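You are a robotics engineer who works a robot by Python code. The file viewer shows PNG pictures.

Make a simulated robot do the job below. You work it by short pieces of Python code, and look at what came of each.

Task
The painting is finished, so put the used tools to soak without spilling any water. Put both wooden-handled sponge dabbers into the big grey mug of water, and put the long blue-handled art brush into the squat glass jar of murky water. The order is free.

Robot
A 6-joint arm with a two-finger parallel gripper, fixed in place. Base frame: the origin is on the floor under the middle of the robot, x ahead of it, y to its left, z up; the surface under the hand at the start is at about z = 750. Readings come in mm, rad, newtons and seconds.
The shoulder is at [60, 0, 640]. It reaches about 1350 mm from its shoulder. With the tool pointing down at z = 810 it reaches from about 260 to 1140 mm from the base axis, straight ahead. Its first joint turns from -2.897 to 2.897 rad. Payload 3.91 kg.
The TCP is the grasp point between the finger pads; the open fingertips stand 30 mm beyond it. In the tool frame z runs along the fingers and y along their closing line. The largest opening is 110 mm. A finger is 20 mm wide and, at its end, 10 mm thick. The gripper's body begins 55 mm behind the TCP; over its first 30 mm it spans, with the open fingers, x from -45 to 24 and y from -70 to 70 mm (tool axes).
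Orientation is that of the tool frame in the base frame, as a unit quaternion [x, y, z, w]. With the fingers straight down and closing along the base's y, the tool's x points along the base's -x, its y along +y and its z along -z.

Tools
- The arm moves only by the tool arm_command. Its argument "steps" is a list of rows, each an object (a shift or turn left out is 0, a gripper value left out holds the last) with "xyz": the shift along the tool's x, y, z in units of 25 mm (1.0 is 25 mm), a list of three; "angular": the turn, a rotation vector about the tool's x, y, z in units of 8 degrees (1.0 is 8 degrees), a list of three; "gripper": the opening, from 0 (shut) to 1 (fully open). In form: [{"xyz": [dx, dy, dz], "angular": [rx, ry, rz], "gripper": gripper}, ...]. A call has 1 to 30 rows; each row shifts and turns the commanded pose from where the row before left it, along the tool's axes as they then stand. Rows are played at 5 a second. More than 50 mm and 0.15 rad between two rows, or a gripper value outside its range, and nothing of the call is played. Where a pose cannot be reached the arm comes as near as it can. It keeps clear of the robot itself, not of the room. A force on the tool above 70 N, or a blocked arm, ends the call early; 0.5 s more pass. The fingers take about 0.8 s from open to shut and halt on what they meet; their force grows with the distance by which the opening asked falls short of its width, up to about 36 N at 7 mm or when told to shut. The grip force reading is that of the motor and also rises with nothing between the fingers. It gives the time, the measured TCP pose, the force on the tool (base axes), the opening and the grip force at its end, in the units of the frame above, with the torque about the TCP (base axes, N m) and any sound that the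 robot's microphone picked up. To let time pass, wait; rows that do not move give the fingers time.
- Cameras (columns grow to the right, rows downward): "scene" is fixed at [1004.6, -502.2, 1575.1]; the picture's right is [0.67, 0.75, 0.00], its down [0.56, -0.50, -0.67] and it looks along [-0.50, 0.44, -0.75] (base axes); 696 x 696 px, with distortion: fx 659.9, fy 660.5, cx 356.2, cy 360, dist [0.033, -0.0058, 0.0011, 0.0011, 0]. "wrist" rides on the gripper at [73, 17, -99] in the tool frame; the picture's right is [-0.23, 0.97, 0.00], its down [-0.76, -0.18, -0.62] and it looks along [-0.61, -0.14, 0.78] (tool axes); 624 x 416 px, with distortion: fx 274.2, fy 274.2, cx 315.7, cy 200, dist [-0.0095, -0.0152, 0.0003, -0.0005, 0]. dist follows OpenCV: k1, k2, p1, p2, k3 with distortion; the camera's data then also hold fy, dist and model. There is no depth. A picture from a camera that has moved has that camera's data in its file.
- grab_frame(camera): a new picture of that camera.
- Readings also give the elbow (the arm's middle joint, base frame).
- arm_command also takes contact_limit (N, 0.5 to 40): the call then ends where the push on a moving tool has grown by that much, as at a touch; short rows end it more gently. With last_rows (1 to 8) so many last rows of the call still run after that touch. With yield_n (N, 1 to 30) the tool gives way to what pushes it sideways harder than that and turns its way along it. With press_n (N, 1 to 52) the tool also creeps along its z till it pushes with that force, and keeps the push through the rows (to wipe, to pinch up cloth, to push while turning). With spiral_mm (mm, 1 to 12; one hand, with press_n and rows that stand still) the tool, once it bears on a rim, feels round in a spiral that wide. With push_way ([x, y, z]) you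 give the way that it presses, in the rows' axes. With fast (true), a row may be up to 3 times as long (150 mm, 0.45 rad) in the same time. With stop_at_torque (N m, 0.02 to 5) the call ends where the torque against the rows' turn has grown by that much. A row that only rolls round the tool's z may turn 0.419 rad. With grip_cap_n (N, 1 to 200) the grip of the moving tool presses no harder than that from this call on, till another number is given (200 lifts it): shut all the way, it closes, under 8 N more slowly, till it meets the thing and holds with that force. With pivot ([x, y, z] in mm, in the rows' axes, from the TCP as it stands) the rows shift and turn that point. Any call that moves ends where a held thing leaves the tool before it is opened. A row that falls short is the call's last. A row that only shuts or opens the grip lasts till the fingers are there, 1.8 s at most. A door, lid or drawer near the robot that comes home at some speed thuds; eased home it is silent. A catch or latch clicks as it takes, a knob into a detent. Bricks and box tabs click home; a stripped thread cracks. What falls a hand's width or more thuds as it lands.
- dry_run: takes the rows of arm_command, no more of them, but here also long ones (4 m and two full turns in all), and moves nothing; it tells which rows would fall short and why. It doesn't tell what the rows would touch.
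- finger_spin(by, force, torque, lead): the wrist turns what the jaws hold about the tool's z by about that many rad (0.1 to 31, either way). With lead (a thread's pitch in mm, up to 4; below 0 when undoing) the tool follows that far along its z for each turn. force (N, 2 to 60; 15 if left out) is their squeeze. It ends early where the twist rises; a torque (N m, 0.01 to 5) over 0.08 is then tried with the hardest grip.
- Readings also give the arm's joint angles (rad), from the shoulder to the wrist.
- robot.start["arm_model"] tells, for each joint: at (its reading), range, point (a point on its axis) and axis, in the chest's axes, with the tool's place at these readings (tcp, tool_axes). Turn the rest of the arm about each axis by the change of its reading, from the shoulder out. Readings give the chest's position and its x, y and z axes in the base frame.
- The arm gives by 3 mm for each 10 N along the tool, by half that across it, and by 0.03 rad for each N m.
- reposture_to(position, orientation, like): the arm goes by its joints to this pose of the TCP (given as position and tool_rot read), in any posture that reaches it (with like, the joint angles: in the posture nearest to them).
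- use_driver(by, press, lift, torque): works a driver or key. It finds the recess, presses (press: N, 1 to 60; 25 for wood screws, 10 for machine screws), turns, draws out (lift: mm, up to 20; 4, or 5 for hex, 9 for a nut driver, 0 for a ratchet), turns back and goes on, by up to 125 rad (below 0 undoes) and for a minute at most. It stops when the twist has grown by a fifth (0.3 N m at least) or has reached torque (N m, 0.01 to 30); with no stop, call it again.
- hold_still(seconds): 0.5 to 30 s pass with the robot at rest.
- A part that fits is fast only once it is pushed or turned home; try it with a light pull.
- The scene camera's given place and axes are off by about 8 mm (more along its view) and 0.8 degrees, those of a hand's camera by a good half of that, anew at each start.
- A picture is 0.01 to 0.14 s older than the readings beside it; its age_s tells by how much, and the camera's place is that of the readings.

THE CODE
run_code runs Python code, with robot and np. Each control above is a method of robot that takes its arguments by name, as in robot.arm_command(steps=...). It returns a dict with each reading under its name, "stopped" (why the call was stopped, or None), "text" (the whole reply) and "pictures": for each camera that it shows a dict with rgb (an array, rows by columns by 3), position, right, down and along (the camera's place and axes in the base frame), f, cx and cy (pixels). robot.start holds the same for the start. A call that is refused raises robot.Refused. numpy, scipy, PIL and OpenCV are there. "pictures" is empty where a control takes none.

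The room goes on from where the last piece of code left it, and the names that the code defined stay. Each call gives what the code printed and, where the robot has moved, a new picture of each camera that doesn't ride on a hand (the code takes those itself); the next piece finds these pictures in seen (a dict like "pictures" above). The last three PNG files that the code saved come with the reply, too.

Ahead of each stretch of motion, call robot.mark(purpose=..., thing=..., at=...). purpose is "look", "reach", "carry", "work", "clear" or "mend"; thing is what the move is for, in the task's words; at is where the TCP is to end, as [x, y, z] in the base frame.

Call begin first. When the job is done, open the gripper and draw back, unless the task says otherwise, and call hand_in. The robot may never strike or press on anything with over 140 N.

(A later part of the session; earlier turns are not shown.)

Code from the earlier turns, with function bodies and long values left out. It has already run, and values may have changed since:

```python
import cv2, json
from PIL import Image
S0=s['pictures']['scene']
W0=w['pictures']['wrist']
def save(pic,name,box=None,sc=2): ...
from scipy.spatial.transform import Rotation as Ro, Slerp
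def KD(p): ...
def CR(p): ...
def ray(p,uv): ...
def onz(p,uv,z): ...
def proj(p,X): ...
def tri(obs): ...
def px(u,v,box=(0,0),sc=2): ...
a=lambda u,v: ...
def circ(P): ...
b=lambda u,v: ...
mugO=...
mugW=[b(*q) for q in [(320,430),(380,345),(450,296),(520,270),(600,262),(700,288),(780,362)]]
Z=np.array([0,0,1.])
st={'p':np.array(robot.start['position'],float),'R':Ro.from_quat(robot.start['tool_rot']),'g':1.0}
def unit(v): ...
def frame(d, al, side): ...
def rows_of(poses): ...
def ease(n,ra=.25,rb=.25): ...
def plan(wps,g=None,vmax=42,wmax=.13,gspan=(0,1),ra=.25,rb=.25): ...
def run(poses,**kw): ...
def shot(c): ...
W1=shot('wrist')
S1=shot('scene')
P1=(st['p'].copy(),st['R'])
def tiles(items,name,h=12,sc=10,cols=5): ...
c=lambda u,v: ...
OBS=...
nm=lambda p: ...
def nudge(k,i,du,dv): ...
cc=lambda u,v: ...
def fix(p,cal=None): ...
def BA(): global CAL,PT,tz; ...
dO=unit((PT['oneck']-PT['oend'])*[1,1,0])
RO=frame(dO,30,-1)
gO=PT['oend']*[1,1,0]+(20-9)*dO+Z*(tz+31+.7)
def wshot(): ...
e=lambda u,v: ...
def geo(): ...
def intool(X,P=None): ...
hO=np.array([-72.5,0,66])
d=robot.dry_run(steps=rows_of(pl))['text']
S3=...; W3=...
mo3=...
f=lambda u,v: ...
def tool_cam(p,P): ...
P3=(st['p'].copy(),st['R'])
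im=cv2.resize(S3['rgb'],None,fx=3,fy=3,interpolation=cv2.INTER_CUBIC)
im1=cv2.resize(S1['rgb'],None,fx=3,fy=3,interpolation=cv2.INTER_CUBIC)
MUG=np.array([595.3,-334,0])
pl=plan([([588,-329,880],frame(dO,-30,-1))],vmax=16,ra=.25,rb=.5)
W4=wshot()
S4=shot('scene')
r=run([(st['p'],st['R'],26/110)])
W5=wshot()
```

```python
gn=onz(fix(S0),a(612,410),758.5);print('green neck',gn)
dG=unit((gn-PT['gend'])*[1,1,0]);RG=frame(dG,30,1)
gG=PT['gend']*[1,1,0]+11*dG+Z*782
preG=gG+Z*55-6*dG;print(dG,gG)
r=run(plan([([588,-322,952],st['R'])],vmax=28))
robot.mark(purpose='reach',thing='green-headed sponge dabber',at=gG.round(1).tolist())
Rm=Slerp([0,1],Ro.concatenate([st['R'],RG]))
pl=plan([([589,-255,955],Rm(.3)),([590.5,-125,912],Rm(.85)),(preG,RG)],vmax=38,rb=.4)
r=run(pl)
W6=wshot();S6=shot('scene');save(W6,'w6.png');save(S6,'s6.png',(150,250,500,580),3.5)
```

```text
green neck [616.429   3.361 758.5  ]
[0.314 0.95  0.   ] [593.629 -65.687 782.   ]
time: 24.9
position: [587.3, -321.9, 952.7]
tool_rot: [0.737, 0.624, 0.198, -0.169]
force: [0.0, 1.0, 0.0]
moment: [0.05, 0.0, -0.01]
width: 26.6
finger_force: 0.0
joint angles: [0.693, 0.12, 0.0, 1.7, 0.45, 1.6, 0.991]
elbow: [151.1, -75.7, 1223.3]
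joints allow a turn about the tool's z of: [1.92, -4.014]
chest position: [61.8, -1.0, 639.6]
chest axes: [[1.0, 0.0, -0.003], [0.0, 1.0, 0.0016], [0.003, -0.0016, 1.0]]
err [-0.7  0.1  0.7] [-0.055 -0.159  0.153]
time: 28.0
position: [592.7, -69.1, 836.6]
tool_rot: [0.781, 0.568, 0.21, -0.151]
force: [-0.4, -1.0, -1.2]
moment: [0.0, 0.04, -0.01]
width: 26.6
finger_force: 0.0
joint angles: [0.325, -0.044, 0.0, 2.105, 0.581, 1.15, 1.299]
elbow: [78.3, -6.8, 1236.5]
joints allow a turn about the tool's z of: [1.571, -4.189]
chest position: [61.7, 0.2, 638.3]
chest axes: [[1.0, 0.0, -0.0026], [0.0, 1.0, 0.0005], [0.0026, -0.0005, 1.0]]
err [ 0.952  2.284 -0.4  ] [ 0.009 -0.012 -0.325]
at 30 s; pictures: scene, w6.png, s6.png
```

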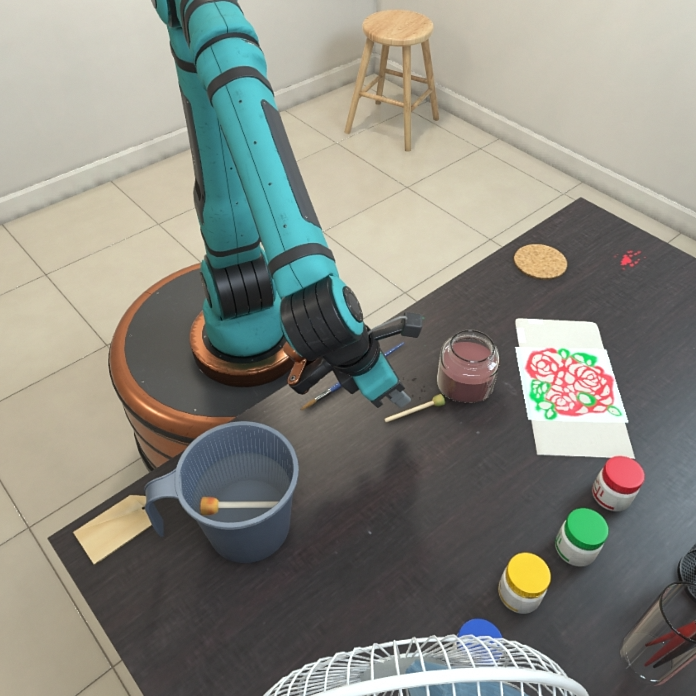

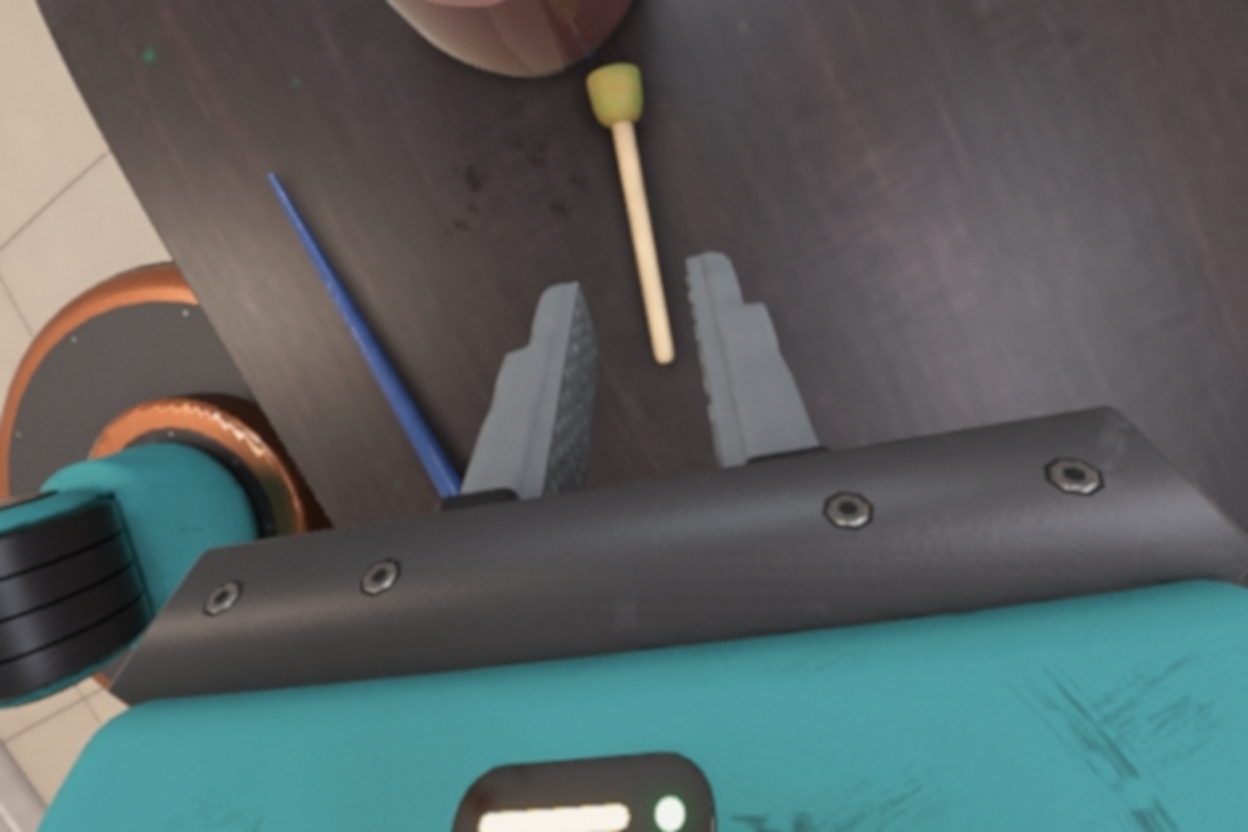

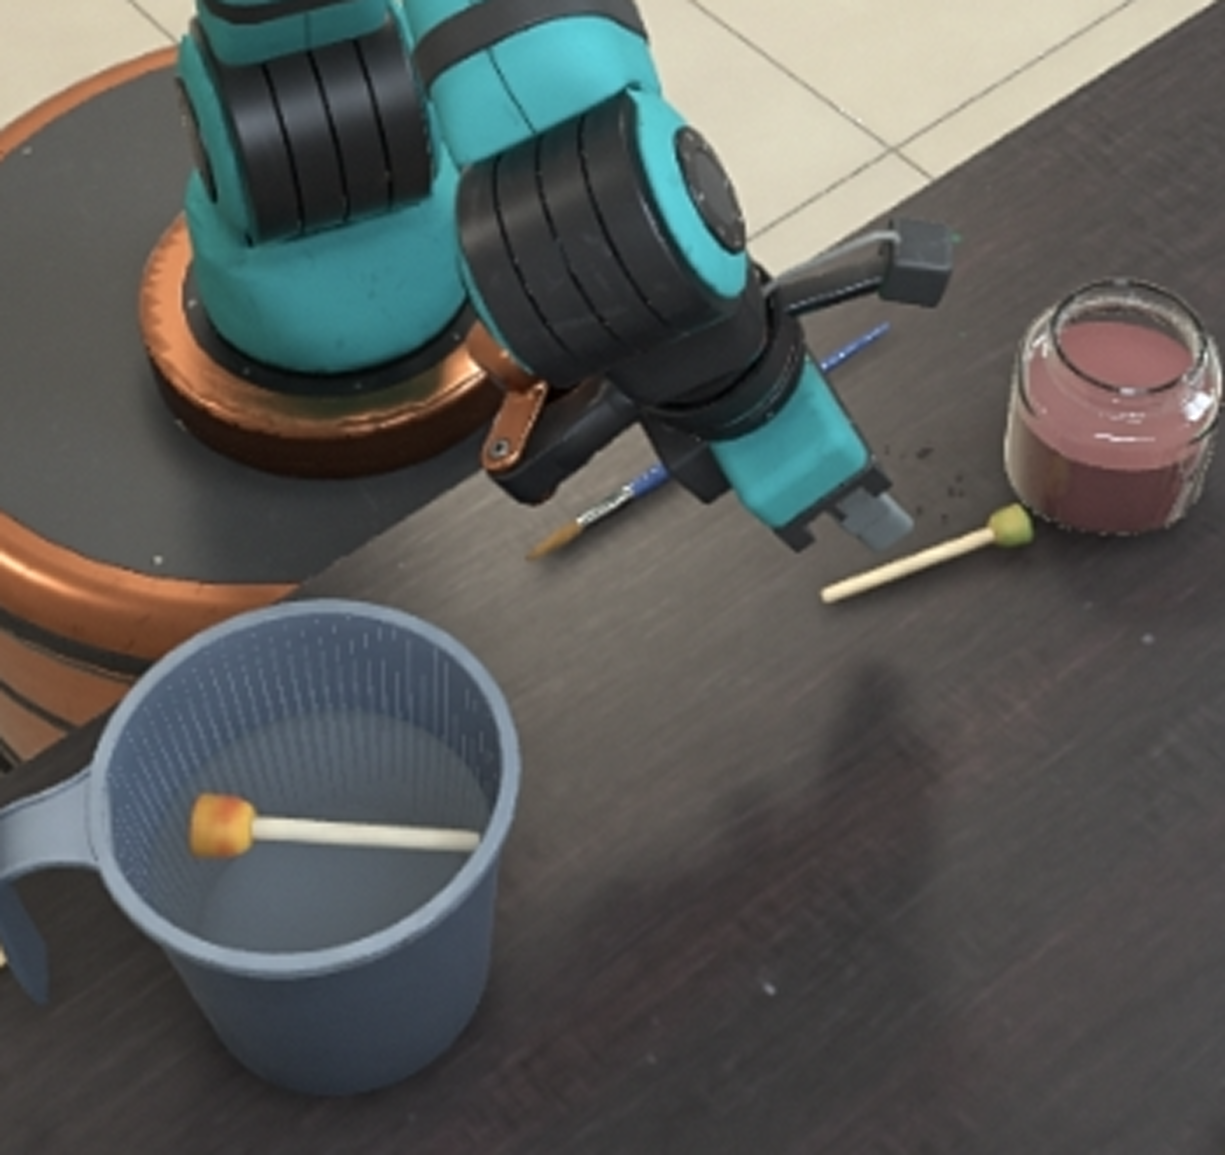

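```python
OBS['gend'].append((W6,px(665,362)));OBS['bend'].append((W6,px(271,174)))
OBS['gneck']=[(S0,a(613,410)),(W6,px(622,124))]
OBS['gdot']=[(S0,a(573,71)),(W6,px(149,55)),(W1,px(484,313))][:2]
BA()
print('face',onz(fix(W6),px(587,75),759),onz(fix(W6),px(638,64),759))
g6=lambda u,v:px(u,v,(150,250),3.5)
mw4=[px(*q) for q in [(700,155),(600,180),(530,242),(490,345),(505,425),(790,177),(865,240),(900,345),(885,435)]]
for z in (825,830,835,840): print(z,circ([onz(fix(S0),q,z) for q in mugW]),circ([onz(fix(W4),q,z) for q in mw4]))
print('float',onz(fix(S6),g6(192,825),836)-MUG,onz(fix(S6),g6(252,828),836)-MUG,onz(fix(S6),g6(482,841),834)-MUG)
print('float earlier',onz(fix(W5),px(780,192),835)-MUG,onz(fix(W5),px(686,462),835)-MUG)
```

```text
cal [ -2.911   0.484 -17.791  -0.557   0.069  -0.507  -1.77    4.105   3.103   0.158  -0.159  -0.142] table 751.0460284112098 0.6878712250811472 tip -0.29125311847281765 rms 0.6189461155364828 3.0903361415462567
st1 [621.942 199.031 752.428] [0.4 0.7 0.7] [[-0.1, -0.0], [0.3, 0.0], [-0.3, 0.4], [0.2, -0.4]]
st4 [734.329  94.713 752.947] [0.7 1.  0.8] [[-0.0, 0.3], [0.3, -0.4], [-0.1, -0.1]]
card4 [783.741  55.157 751.608] [0.7 1.  0.8] [[0.0, -0.0], [0.0, 0.1]]
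wdot [698.896  19.258 750.847] [0.8 1.  0.9] [[0.1, -0.1], [-0.3, 0.2]]
wdot2 [ 712.153 -217.461  750.576] [0.9 0.9 1. ] [[-0.1, -0.2], [-0.6, -0.0], [0.5, -0.3]]
st2 [727.141 312.657 752.201] [0.9 1.1 0.9] [[-0.1, -0.0], [0.1, 0.2]]
st3 [839.609 207.669 752.287] [0.9 1.2 0.9] [[0.0, 0.0], [-0.0, -0.1]]
card3 [883.082 159.326 751.86 ] [0.9 1.2 0.9] [[0.1, 0.1], [-0.2, -0.6]]
splat [615.891 538.447 751.097] [1.  1.1 1. ] [[0.0, 0.1], [-0.0, -0.1]]
oend [586.565 227.675 755.323] [0.4 0.7 0.8] [[-0.0, -0.3], [-0.8, 0.3], [0.8, 0.1], [-0.5, -0.2]]
btip [ 490.446 -162.125  757.764] [0.8 0.8 1.1] [[0.1, 0.2], [0.1, -0.1], [0.4, 0.2], [-0.5, 0.1]]
bend [490.234  63.386 751.553] [0.7 0.7 0.8] [[0.5, 0.1], [-0.1, 0.1], [-0.1, 0.3]]
gend [590.774 -75.889 755.453] [0.6 0.6 1.4] [[-0.1, -0.0], [0.3, 0.4], [-0.1, 0.1]]
oneck [572.506 145.729 759.86 ] [0.5 1.3 1. ] [[-0.1, -0.2], [-0.1, -0.3], [0.2, 0.2]]
ferr [ 490.904 -102.228  758.295] [0.8 0.8 1.2] [[-0.2, 0.0], [0.1, -0.0], [0.1, -0.2]]
gneck [617.769   3.15  760.116] [0.5 1.  2.1] [[0.1, -0.0], [0.0, 0.1]]
gdot [468.908 131.777 751.045] [0.9 1.  1. ] [[0.1, 0.2], [-0.2, 0.1]]
[[1.3, -2.0], [1.7, -0.1], [0.3, -0.8], [-0.5, 1.6], [-0.2, -0.8], [-0.1, 0.2], [-2.8, 0.8], [0.1, 0.2], [-0.5, 0.2], [0.1, -0.2], [0.2, 0.1], [-1.1, 0.5], [-1.4, -0.1]]
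face [615.327  23.807 759.   ] [632.008  17.531 759.   ]
825 [ 590.117 -333.73    64.864    0.186] [ 596.311 -333.309   64.949    0.382]
830 [ 592.879 -334.901   64.439    0.185] [ 596.547 -332.882   63.101    0.371]
835 [ 595.642 -336.073   64.014    0.183] [ 596.782 -332.456   61.252    0.361]
840 [ 598.405 -337.244   63.589    0.182] [ 597.018 -332.029   59.404    0.35 ]
float [-41.149 -30.401 836.   ] [-25.507 -14.499 836.   ] [ 33.728  46.588 834.   ]
float earlier [ 42.559  39.927 835.   ] [ -9.139 -25.386 835.   ]
at 30 s; pictures: none, as the robot has not moved
```

```python
dG=unit((PT['gneck']-PT['gend'])*[1,1,0]);RG=frame(dG,30,1)
gG=PT['gend']*[1,1,0]+11*dG+Z*782
pl=plan([(gG+Z*20-1*dG,RG),(gG,RG)],vmax=9,ra=.15,rb=.6)
r=run(pl,contact_limit=4)
W7=wshot();print(intool(PT['gend']),intool(PT['gneck']),st['p']+st['R'].apply([-10,0,30]))
assert abs(intool(PT['gend'])[1])<2.5 and st['p'][2]<783.3
r=run([(st['p'],st['R'],0.0)],grip_cap_n=20)
W8=wshot();save(W7,'w7.png',(200,0,460,260),3);save(W8,'w8.png',(200,0,460,260),3)
S8=shot('scene');save(S8,'s8.png',(130,400,330,580),5)
```

```text
time: 36.6
position: [592.8, -66.1, 782.6]
tool_rot: [0.786, 0.561, 0.21, -0.151]
force: [-0.8, -0.1, -0.9]
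moment: [0.03, -0.02, -0.03]
width: 26.6
finger_force: 0.0
joint angles: [0.316, -0.002, 0.0, 2.171, 0.614, 1.052, 1.253]
elbow: [101.9, -13.6, 1234.2]
joints allow a turn about the tool's z of: [1.745, -4.189]
chest position: [61.8, 0.2, 638.3]
chest axes: [[1.0, 0.0, -0.0028], [0.0, 1.0, 0.0005], [0.0028, -0.0005, 1.0]]
err [-1.529 -0.621  0.6  ] [ 0.046 -0.011  0.121]
[-22.156   1.309  18.554] [52.514  1.18  56.262] [594.804 -60.091 751.618]
time: 37.8
position: [592.4, -66.2, 783.1]
tool_rot: [0.787, 0.56, 0.211, -0.152]
force: [0.7, 0.2, 0.1]
mean force: [-0.41, 0.08, 0.0]
moment: [-0.01, -0.01, 0.01]
width: 5.2
finger_force: 23.1
joint angles: [0.316, -0.002, 0.0, 2.171, 0.614, 1.054, 1.255]
elbow: [101.9, -13.6, 1234.2]
joints allow a turn about the tool's z of: [1.745, -4.189]
chest position: [61.7, 0.2, 638.3]
chest axes: [[1.0, 0.0, -0.0027], [0.0, 1.0, 0.0005], [0.0027, -0.0005, 1.0]]
err [-0.4 -0.1  0.5] [-0.016  0.148  0.161]
at 38 s; pictures: scene, w7.png, w8.png, s8.png
```

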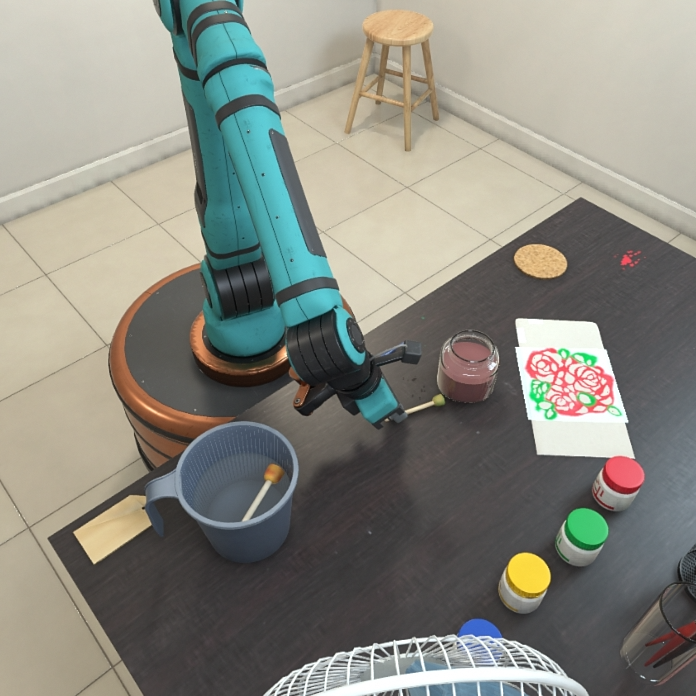

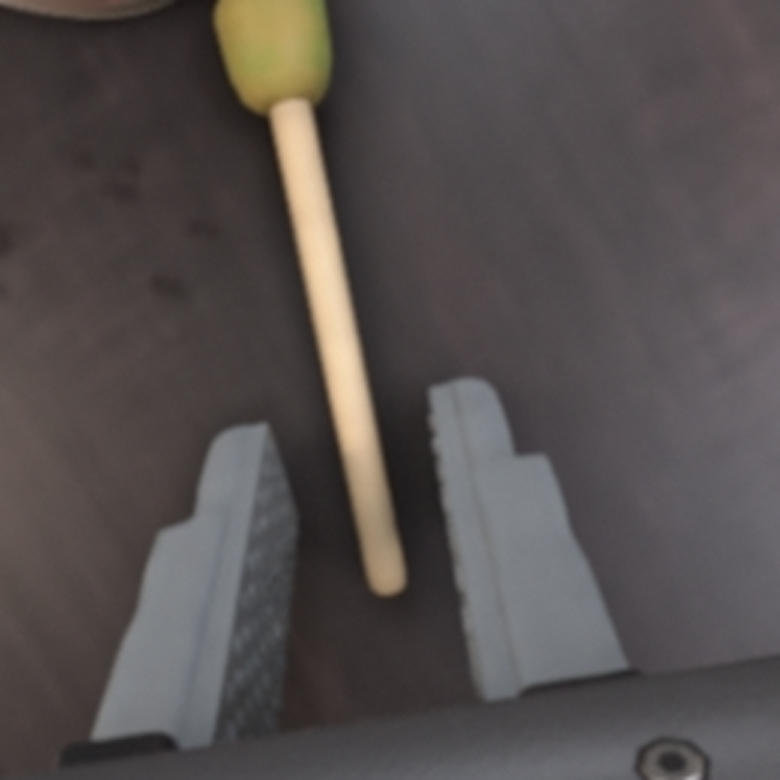

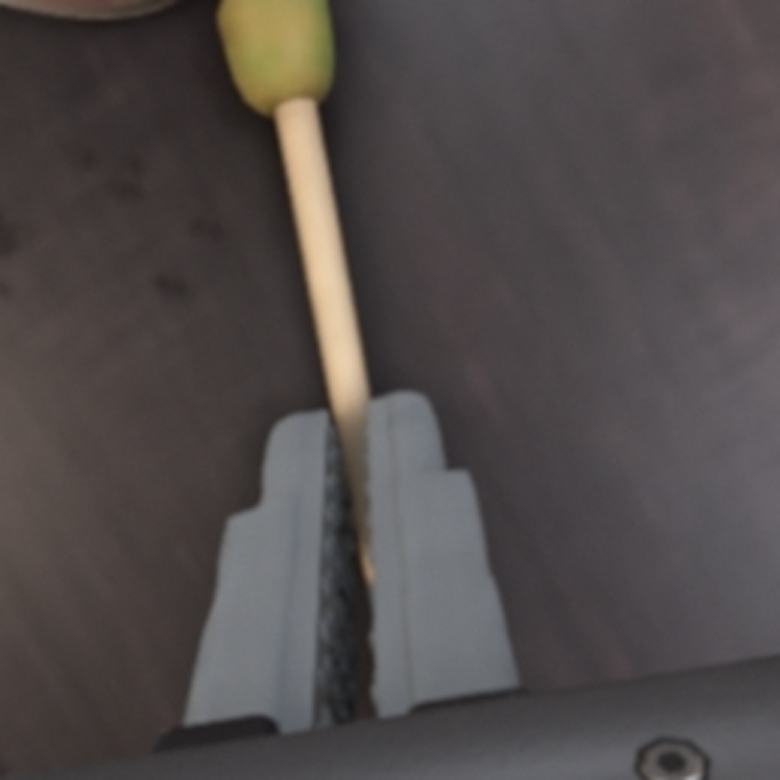

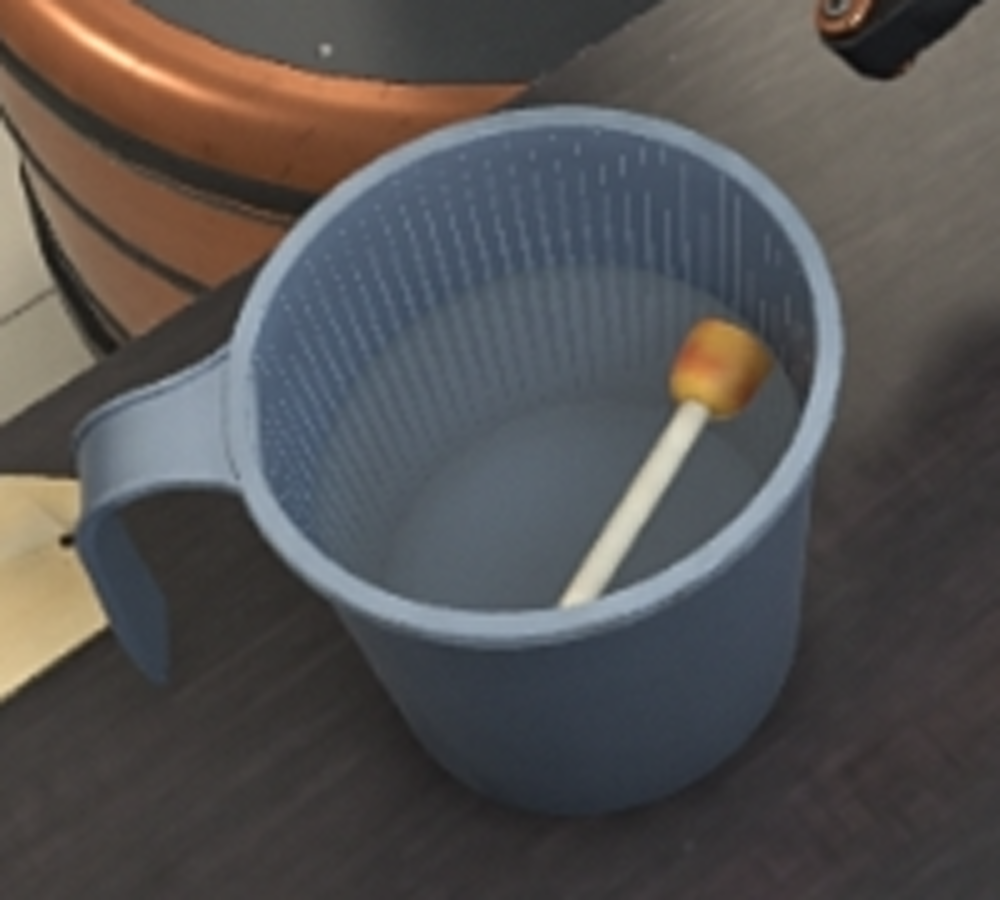

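```python
dY=np.array([0,1.,0])
robot.mark(purpose='carry',thing='green-headed sponge dabber',at=[587,-338,880])
pl=plan([(gG+Z*55-7*dG,RG),([590,-105,935],frame(dG+.2*dY,19,1)),([589,-215,1012],frame(dG+2*dY,-9,1)),([588,-300,1020],frame(dY,-26,1)),([587,-338,998],frame(dY,-30,1))],vmax=38,ra=.3,rb=.3)
hG=np.array([70,0,65])
for q,Q,_ in pl: print(q.round(),(q+Q.apply(hG)).round(),(q+Q.apply([-90,0,-165])).round())
d=robot.dry_run(steps=rows_of(pl))['text'];print(d)
if 'every row' in d:
    r=run(pl)
    W9=wshot();S9=shot('scene');save(W9,'w9.png');save(S9,'s9.png',(130,300,410,580),4)
```

```text
[592. -66. 787.] [623.  22. 766.] [ 540. -218.  884.]
[592. -67. 798.] [623.  21. 777.] [ 540. -219.  895.]
[592. -69. 816.] [623.  19. 795.] [ 540. -221.  914.]
[592. -73. 842.] [622.  15. 821.] [ 540. -225.  940.]
[591. -80. 875.] [620.   7. 850.] [ 543. -229.  979.]
[591. -93. 911.] [617.  -7. 879.] [ 548. -234. 1027.]
[ 590. -111.  944.] [613. -28. 902.] [ 554. -241. 1075.]
[ 590. -136.  971.] [608. -58. 919.] [ 563. -251. 1117.]
[ 589. -164.  991.] [603. -92. 930.] [ 570. -261. 1151.]
[ 589. -193. 1006.] [ 599. -128.  936.] [ 578. -271. 1176.]
[ 589. -223. 1013.] [ 594. -167.  936.] [ 584. -280. 1192.]
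[ 589. -254. 1017.] [ 591. -207.  934.] [ 587. -290. 1202.]
[ 588. -285. 1020.] [ 589. -247.  932.] [ 588. -301. 1207.]
[ 588. -311. 1017.] [ 588. -279.  928.] [ 588. -315. 1205.]
[ 587. -326. 1007.] [ 587. -297.  917.] [ 587. -325. 1195.]
[ 587. -335. 1000.] [ 587. -307.  909.] [ 587. -331. 1188.]
[ 587. -338.  998.] [ 587. -310.  907.] [ 587. -333. 1186.]
every row is in reach
time: 42.0
position: [587.5, -337.5, 996.7]
tool_rot: [0.683, 0.683, -0.184, 0.181]
force: [0.0, 0.2, 0.6]
moment: [0.0, -0.02, -0.02]
width: 5.1
finger_force: 22.7
joint angles: [0.421, -0.03, 0.0, 1.787, -0.511, 1.201, 1.295]
elbow: [85.0, -14.0, 1234.0]
joints allow a turn about the tool's z of: [1.571, -4.189]
chest position: [61.7, 0.0, 638.3]
chest axes: [[1.0, 0.0, -0.0027], [0.0, 1.0, 0.0009], [0.0027, -0.0009, 1.0]]
err [ 0.5  0.5 -1.3] [ 0.235  0.08  -0.063]
at 44 s; pictures: scene, w9.png, s9.png
```

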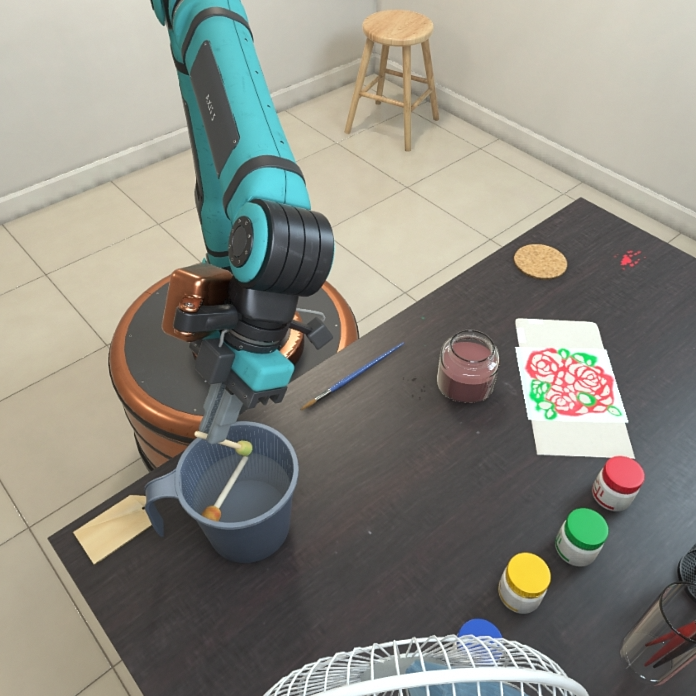

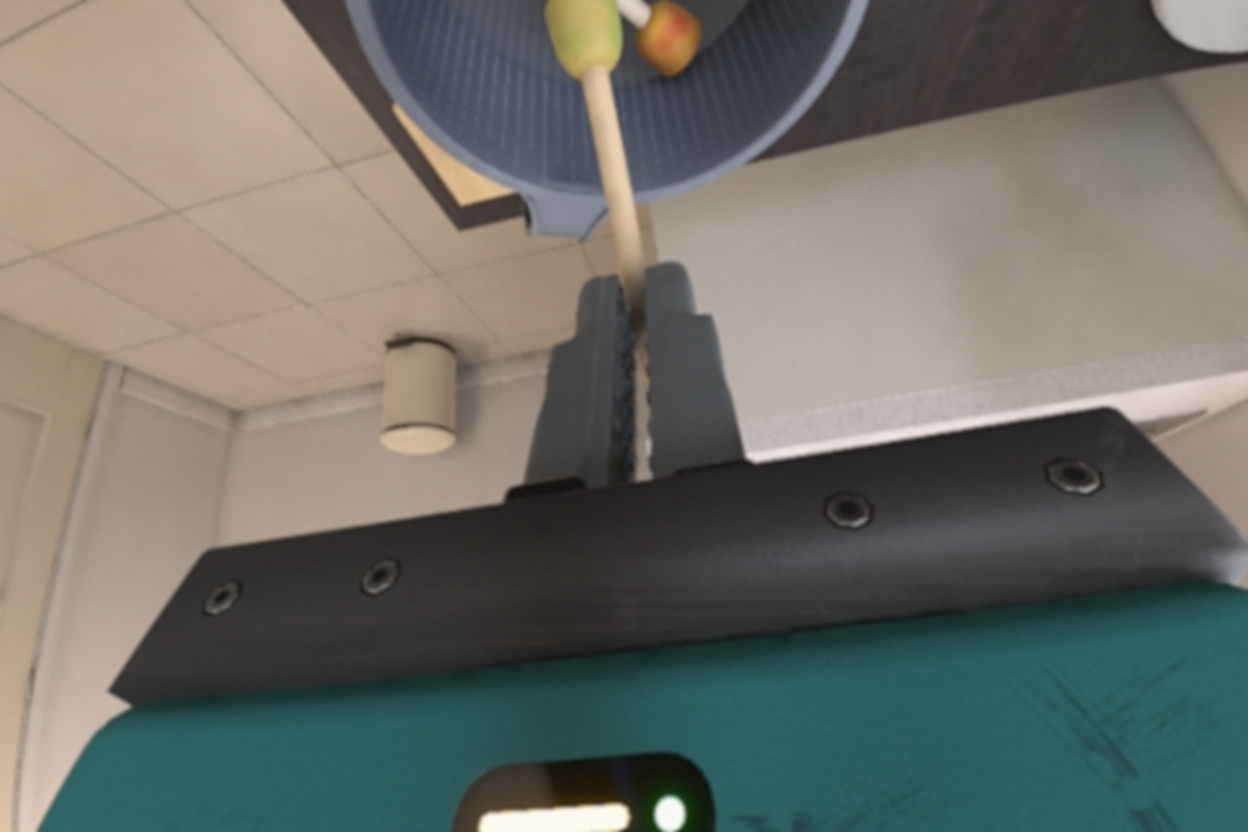

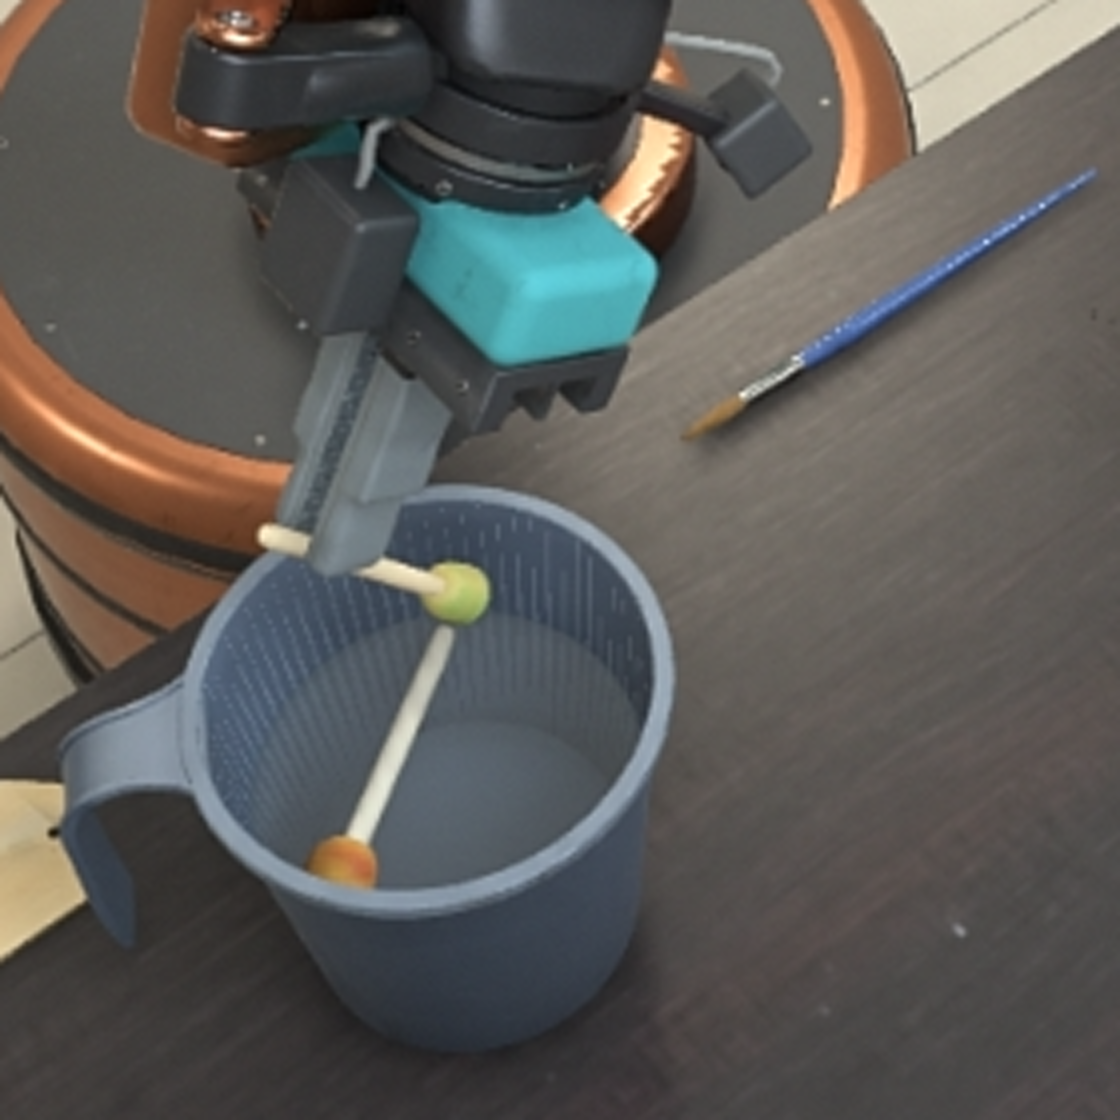

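```python
import time
def floatpose():
    r=robot.grab_frame(camera='scene');S=r['pictures']['scene'];F=fix(S)
    hsv=cv2.cvtColor(S['rgb'],cv2.COLOR_RGB2HSV).astype(int);rgb=S['rgb'].astype(int)
    m=np.zeros(hsv.shape[:2],bool);m[456:525,188:296]=True
    o=m&(hsv[...,0]<24)&(hsv[...,1]>110)&(hsv[...,2]>110)
    h=m&(rgb[...,0]>135)&(rgb[...,0]>=rgb[...,2])&(hsv[...,1]<60)
    v,u=np.nonzero(h);P=np.array([onz(F,(x,y),833) for x,y in zip(u,v)])[:,:2]-MUG[:2]
    cen=P.mean(0);d=np.linalg.svd(P-cen)[2][0];H=None
    if o.sum()>10:
        v,u=np.nonzero(o);H=onz(F,(u.mean(),v.mean()),833)[:2]-MUG[:2]
        if d@(H-cen)<0:d=-d
    return S,r.get('time'),np.degrees(np.arctan2(d[1],d[0])),cen-(cen@d)*d,H
ims=[]
for i in range(4):
    S,t,an,off,H=floatpose();print(time.time()%1000,t,an,off,H);ims.append(S['rgb'][410:545,165:310])
save(np.hstack(ims),'t.png',sc=2.5)
```

```text
272.0780611038208 None 23.32265435672126 [-7.835 18.172] [26.605 34.084]
272.74817419052124 None 23.312668701954184 [-7.826 18.16 ] [26.527 34.066]
273.362491607666 None 23.312668701954184 [-7.826 18.16 ] [26.549 34.091]
273.94754123687744 None 23.32265435672126 [-7.835 18.172] [26.496 34.111]
at 47 s; pictures: t.png
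```

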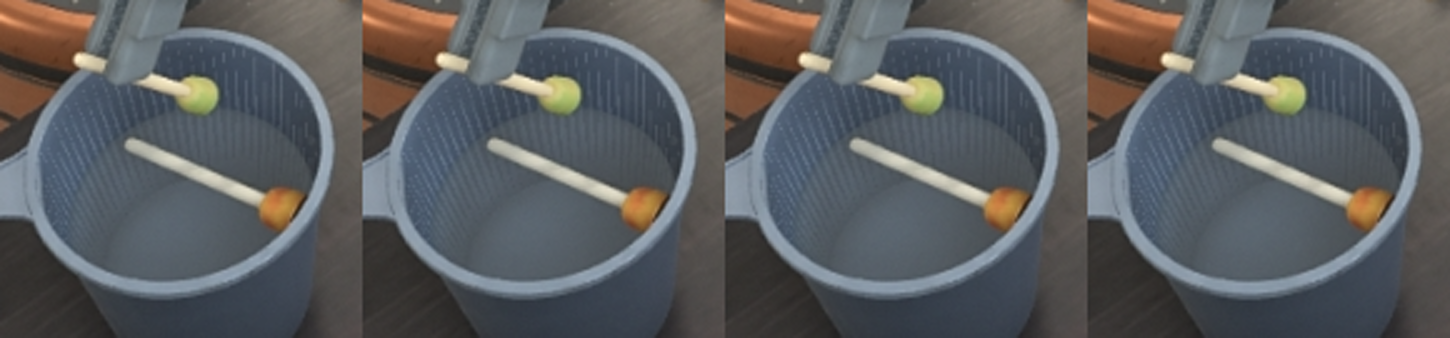

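```python
tG=MUG+[20,-12,880]
robot.mark(purpose='carry',thing='green-headed sponge dabber',at=tG.tolist())
RGm=frame(dY,-30,1)
r=run(plan([(tG+[-2,0,65],RGm),(tG,RGm)],vmax=18,ra=.2,rb=.5))
assert r['stopped'] is None and np.linalg.norm(r['force'])<4
Sa=shot('scene')
robot.mark(purpose='clear',thing='green-headed sponge dabber',at=(tG+[-6,10,72]).tolist())
r=run([(st['p'],st['R'],24/110)])
Sb=shot('scene');Wb=wshot()
save(np.hstack([Sa['rgb'][400:560,165:325],Sb['rgb'][400:560,165:325]]),'t.png',sc=4);save(Wb,'w.png',sc=1.5)
```

```text
time: 49.5
position: [616.3, -346.1, 881.2]
tool_rot: [0.683, 0.682, -0.183, 0.186]
force: [-0.5, -0.5, -0.3]
moment: [0.0, -0.01, 0.0]
width: 5.1
finger_force: 23.0
joint angles: [0.414, 0.059, 0.0, 1.908, -0.569, 1.019, 1.424]
elbow: [135.4, -30.2, 1231.3]
joints allow a turn about the tool's z of: [1.571, -4.363]
chest position: [62.0, -0.2, 638.3]
chest axes: [[1.0, 0.0, -0.0031], [0.0, 1.0, 0.001], [0.0031, -0.001, 1.0]]
err [ 1.  -0.1  1.2] [-0.214 -0.254  0.141]
time: 50.2
position: [616.7, -347.2, 880.1]
tool_rot: [0.683, 0.682, -0.183, 0.184]
force: [0.6, -0.1, -0.3]
mean force: [0.08, 0.15, -0.02]
moment: [-0.03, -0.04, -0.01]
width: 24.3
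finger_force: 0.1
joint angles: [0.414, 0.059, 0.0, 1.908, -0.569, 1.019, 1.424]
elbow: [135.4, -30.2, 1231.3]
joints allow a turn about the tool's z of: [1.571, -4.363]
chest position: [62.0, -0.1, 638.3]
chest axes: [[1.0, 0.0, -0.0031], [0.0, 1.0, 0.001], [0.0031, -0.001, 1.0]]
err [ 0.4 -1.1 -1.1] [ 0.157  0.156 -0.042]
at 52 s; pictures: scene, t.png, w.png
```

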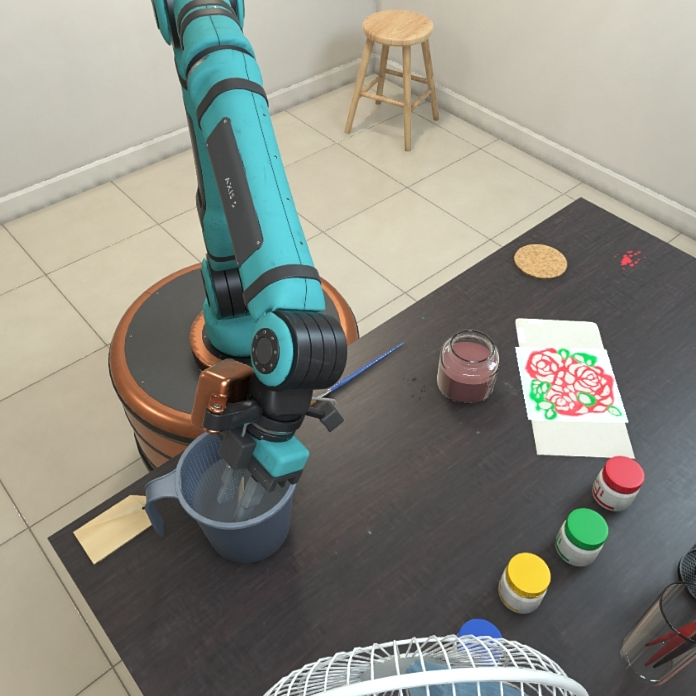

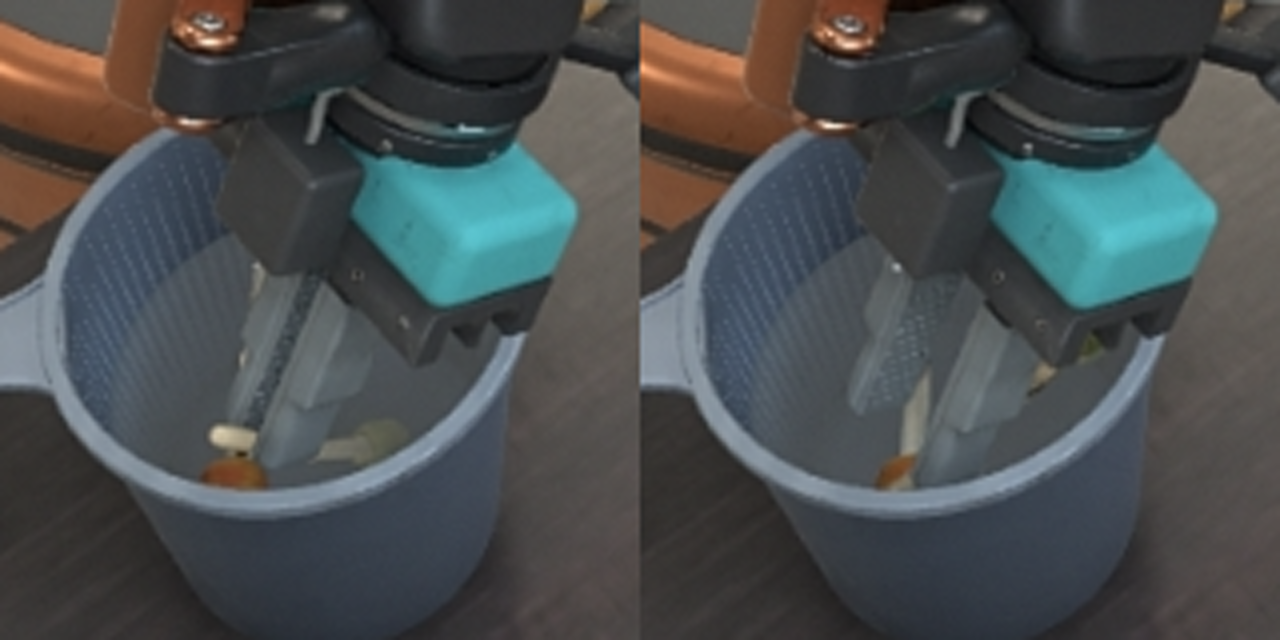

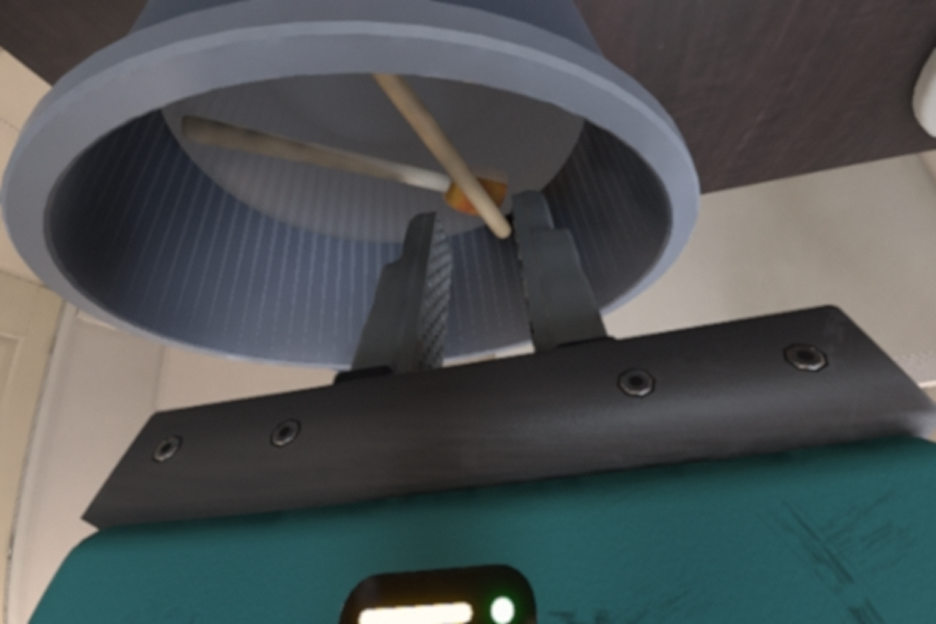

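```python
dB=unit((PT['btip']-PT['bend'])*[1,1,0]);RB=frame(dB,30,-1)
gB=PT['btip']*[1,1,0]-(132+8)*dB+Z*782
r=run(plan([(tG+[-6,10,72],RB)],vmax=28))
robot.mark(purpose='reach',thing='blue-handled art brush',at=gB.round(1).tolist())
pl=plan([([560,-215,952],RB),([503,-65,893],RB),(gB+Z*52,RB)],vmax=40,rb=.4)
d=robot.dry_run(steps=rows_of(pl))['text'];print(d,gB)
if 'every row' in d:
    r=run(pl)
    W10=wshot();S10=shot('scene');save(W10,'w10.png');save(S10,'s10.png',(150,230,520,580),3.5)
```

```text
time: 55.0
position: [609.0, -335.9, 952.7]
tool_rot: [0.683, 0.682, -0.182, 0.185]
force: [-0.1, 0.1, 0.6]
moment: [0.05, -0.02, -0.02]
width: 24.3
finger_force: 0.1
joint angles: [0.401, 0.01, 0.0, 1.827, -0.532, 1.134, 1.358]
elbow: [107.6, -18.4, 1231.1]
joints allow a turn about the tool's z of: [1.571, -4.363]
chest position: [61.8, -0.1, 638.3]
chest axes: [[1.0, 0.0, -0.0029], [0.0, 1.0, 0.0009], [0.0029, -0.0009, 1.0]]
err [-0.3  0.1  0.7] [-0.187 -0.098  0.188]
every row is in reach [490.314 -22.125 782.   ]
time: 59.9
position: [490.1, -21.2, 833.8]
tool_rot: [0.683, 0.683, -0.184, 0.18]
force: [-0.5, -0.1, -0.5]
moment: [-0.03, 0.0, -0.01]
width: 24.3
finger_force: 0.0
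joint angles: [-0.185, -0.192, 0.0, 2.253, -0.545, 1.239, 1.977]
elbow: [-5.1, -13.9, 1231.2]
joints allow a turn about the tool's z of: [1.047, -4.887]
chest position: [61.2, 0.6, 638.4]
chest axes: [[1.0, 0.0, -0.002], [0.0, 1.0, -0.0001], [0.002, 0.0001, 1.0]]
err [-0.214  0.925 -0.2  ] [ 0.34   0.158 -0.037]
at 60 s; pictures: scene, w10.png, s10.png
```

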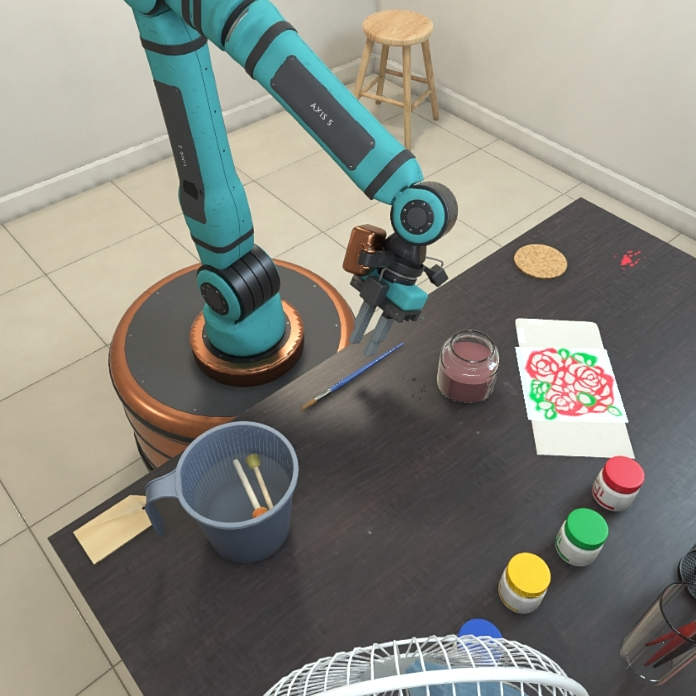

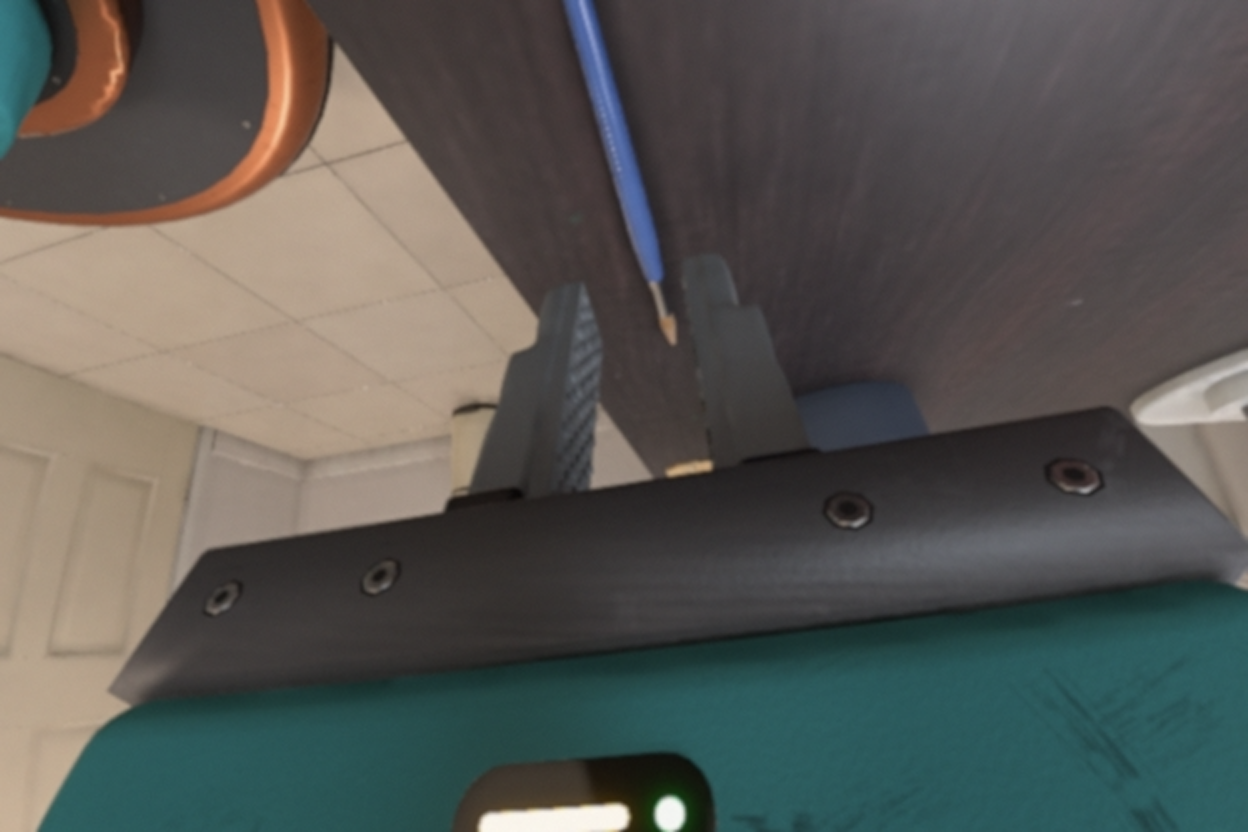

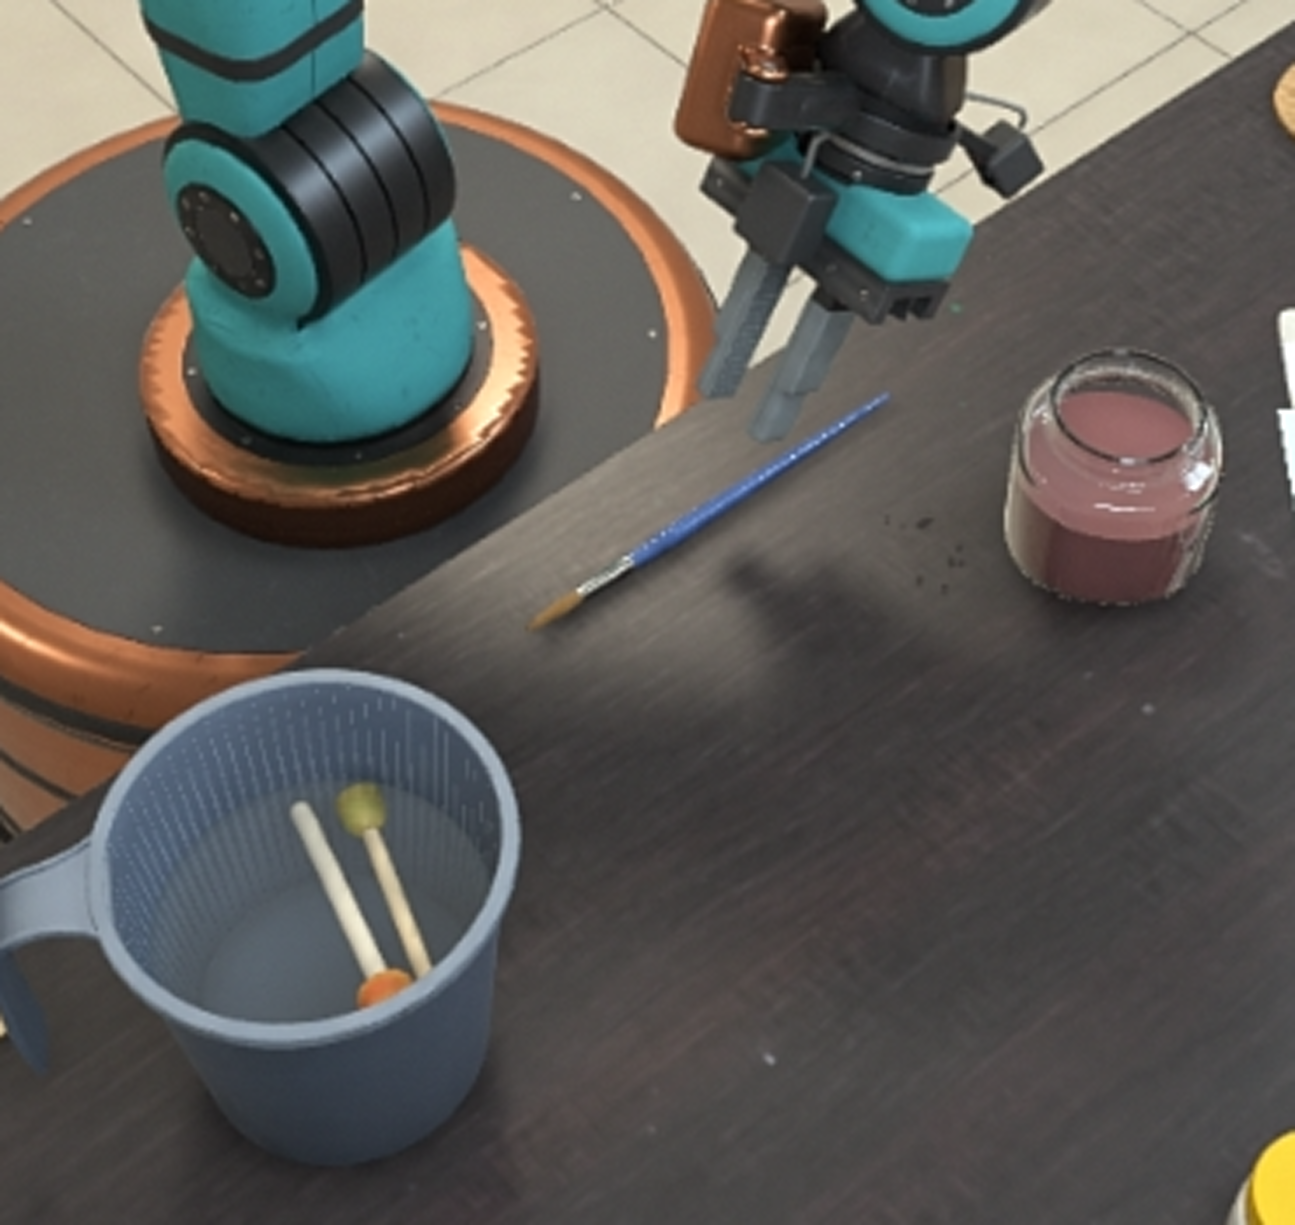

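```python
F=fix(W10)
print(onz(F,px(673,345),757.5),onz(F,px(654,281),757),onz(F,px(578,2),753.5),onz(F,px(620,150),755))
bx=onz(F,px(620,150),755)[0];assert abs(bx-490.3)<3
gB[0]=(bx+490.3)/2;gB[2]=781.7
r=run(plan([(gB,RB)],vmax=9,ra=.15,rb=.6),contact_limit=4)
W11=wshot();print(intool(PT['btip']),intool(PT['bend']),st['p']+st['R'].apply([10,0,30]))
assert abs(st['p'][0]-gB[0])<2.5 and st['p'][2]<782.9
r=run([(st['p'],st['R'],0.0)],grip_cap_n=25)
W12=wshot();save(W11,'w11.png',(200,0,460,260),3);save(W12,'w12.png',(200,0,460,260),3)
tipT=intool(PT['btip']);endT=intool(PT['bend']);print(tipT,endT)
geo()
jb6=[px(*q) for q in [(390,3),(420,37),(470,67),(520,78),(560,71),(600,47),(630,8)]]
for z in (752,756,760): print(circ([onz(fix(W6),q,z) for q in jb6]))
save(seen['scene'],'jar.png',(425,320,510,410),10)
```

```text
[ 489.594 -164.42   757.5  ] [ 489.575 -105.709  757.   ] [490.868   6.218 753.5  ] [490.828 -37.334 755.   ]
time: 63.2
position: [490.8, -23.0, 784.0]
tool_rot: [0.68, 0.685, -0.183, 0.187]
force: [-0.5, 1.4, 4.0]
moment: [-0.02, 0.05, -0.05]
width: 24.3
finger_force: 0.1
joint angles: [-0.187, -0.148, 0.0, 2.32, -0.578, 1.141, 2.042]
elbow: [20.0, -6.9, 1232.3]
joints allow a turn about the tool's z of: [0.873, -5.061]
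chest position: [61.2, 0.6, 638.4]
chest axes: [[1.0, 0.0, -0.0019], [0.0, 1.0, -0.0002], [0.0019, 0.0002, 1.0]]
err [ 0.236 -0.875  2.3  ] [-0.391 -0.333 -0.261]
[-106.825   -1.604   92.898] [ 90.949   0.034 -15.623] [490.966 -29.519 753.057]
Traceback (most recent call last):
  File "code20", line 8, in <module>
    assert abs(st['p'][0]-gB[0])<2.5 and st['p'][2]<782.9
           ^^^^^^^^^^^^^^^^^^^^^^^^^^^^^^^^^^^^^^^^^^^^^^
AssertionError
at 64 s; pictures: scene
```

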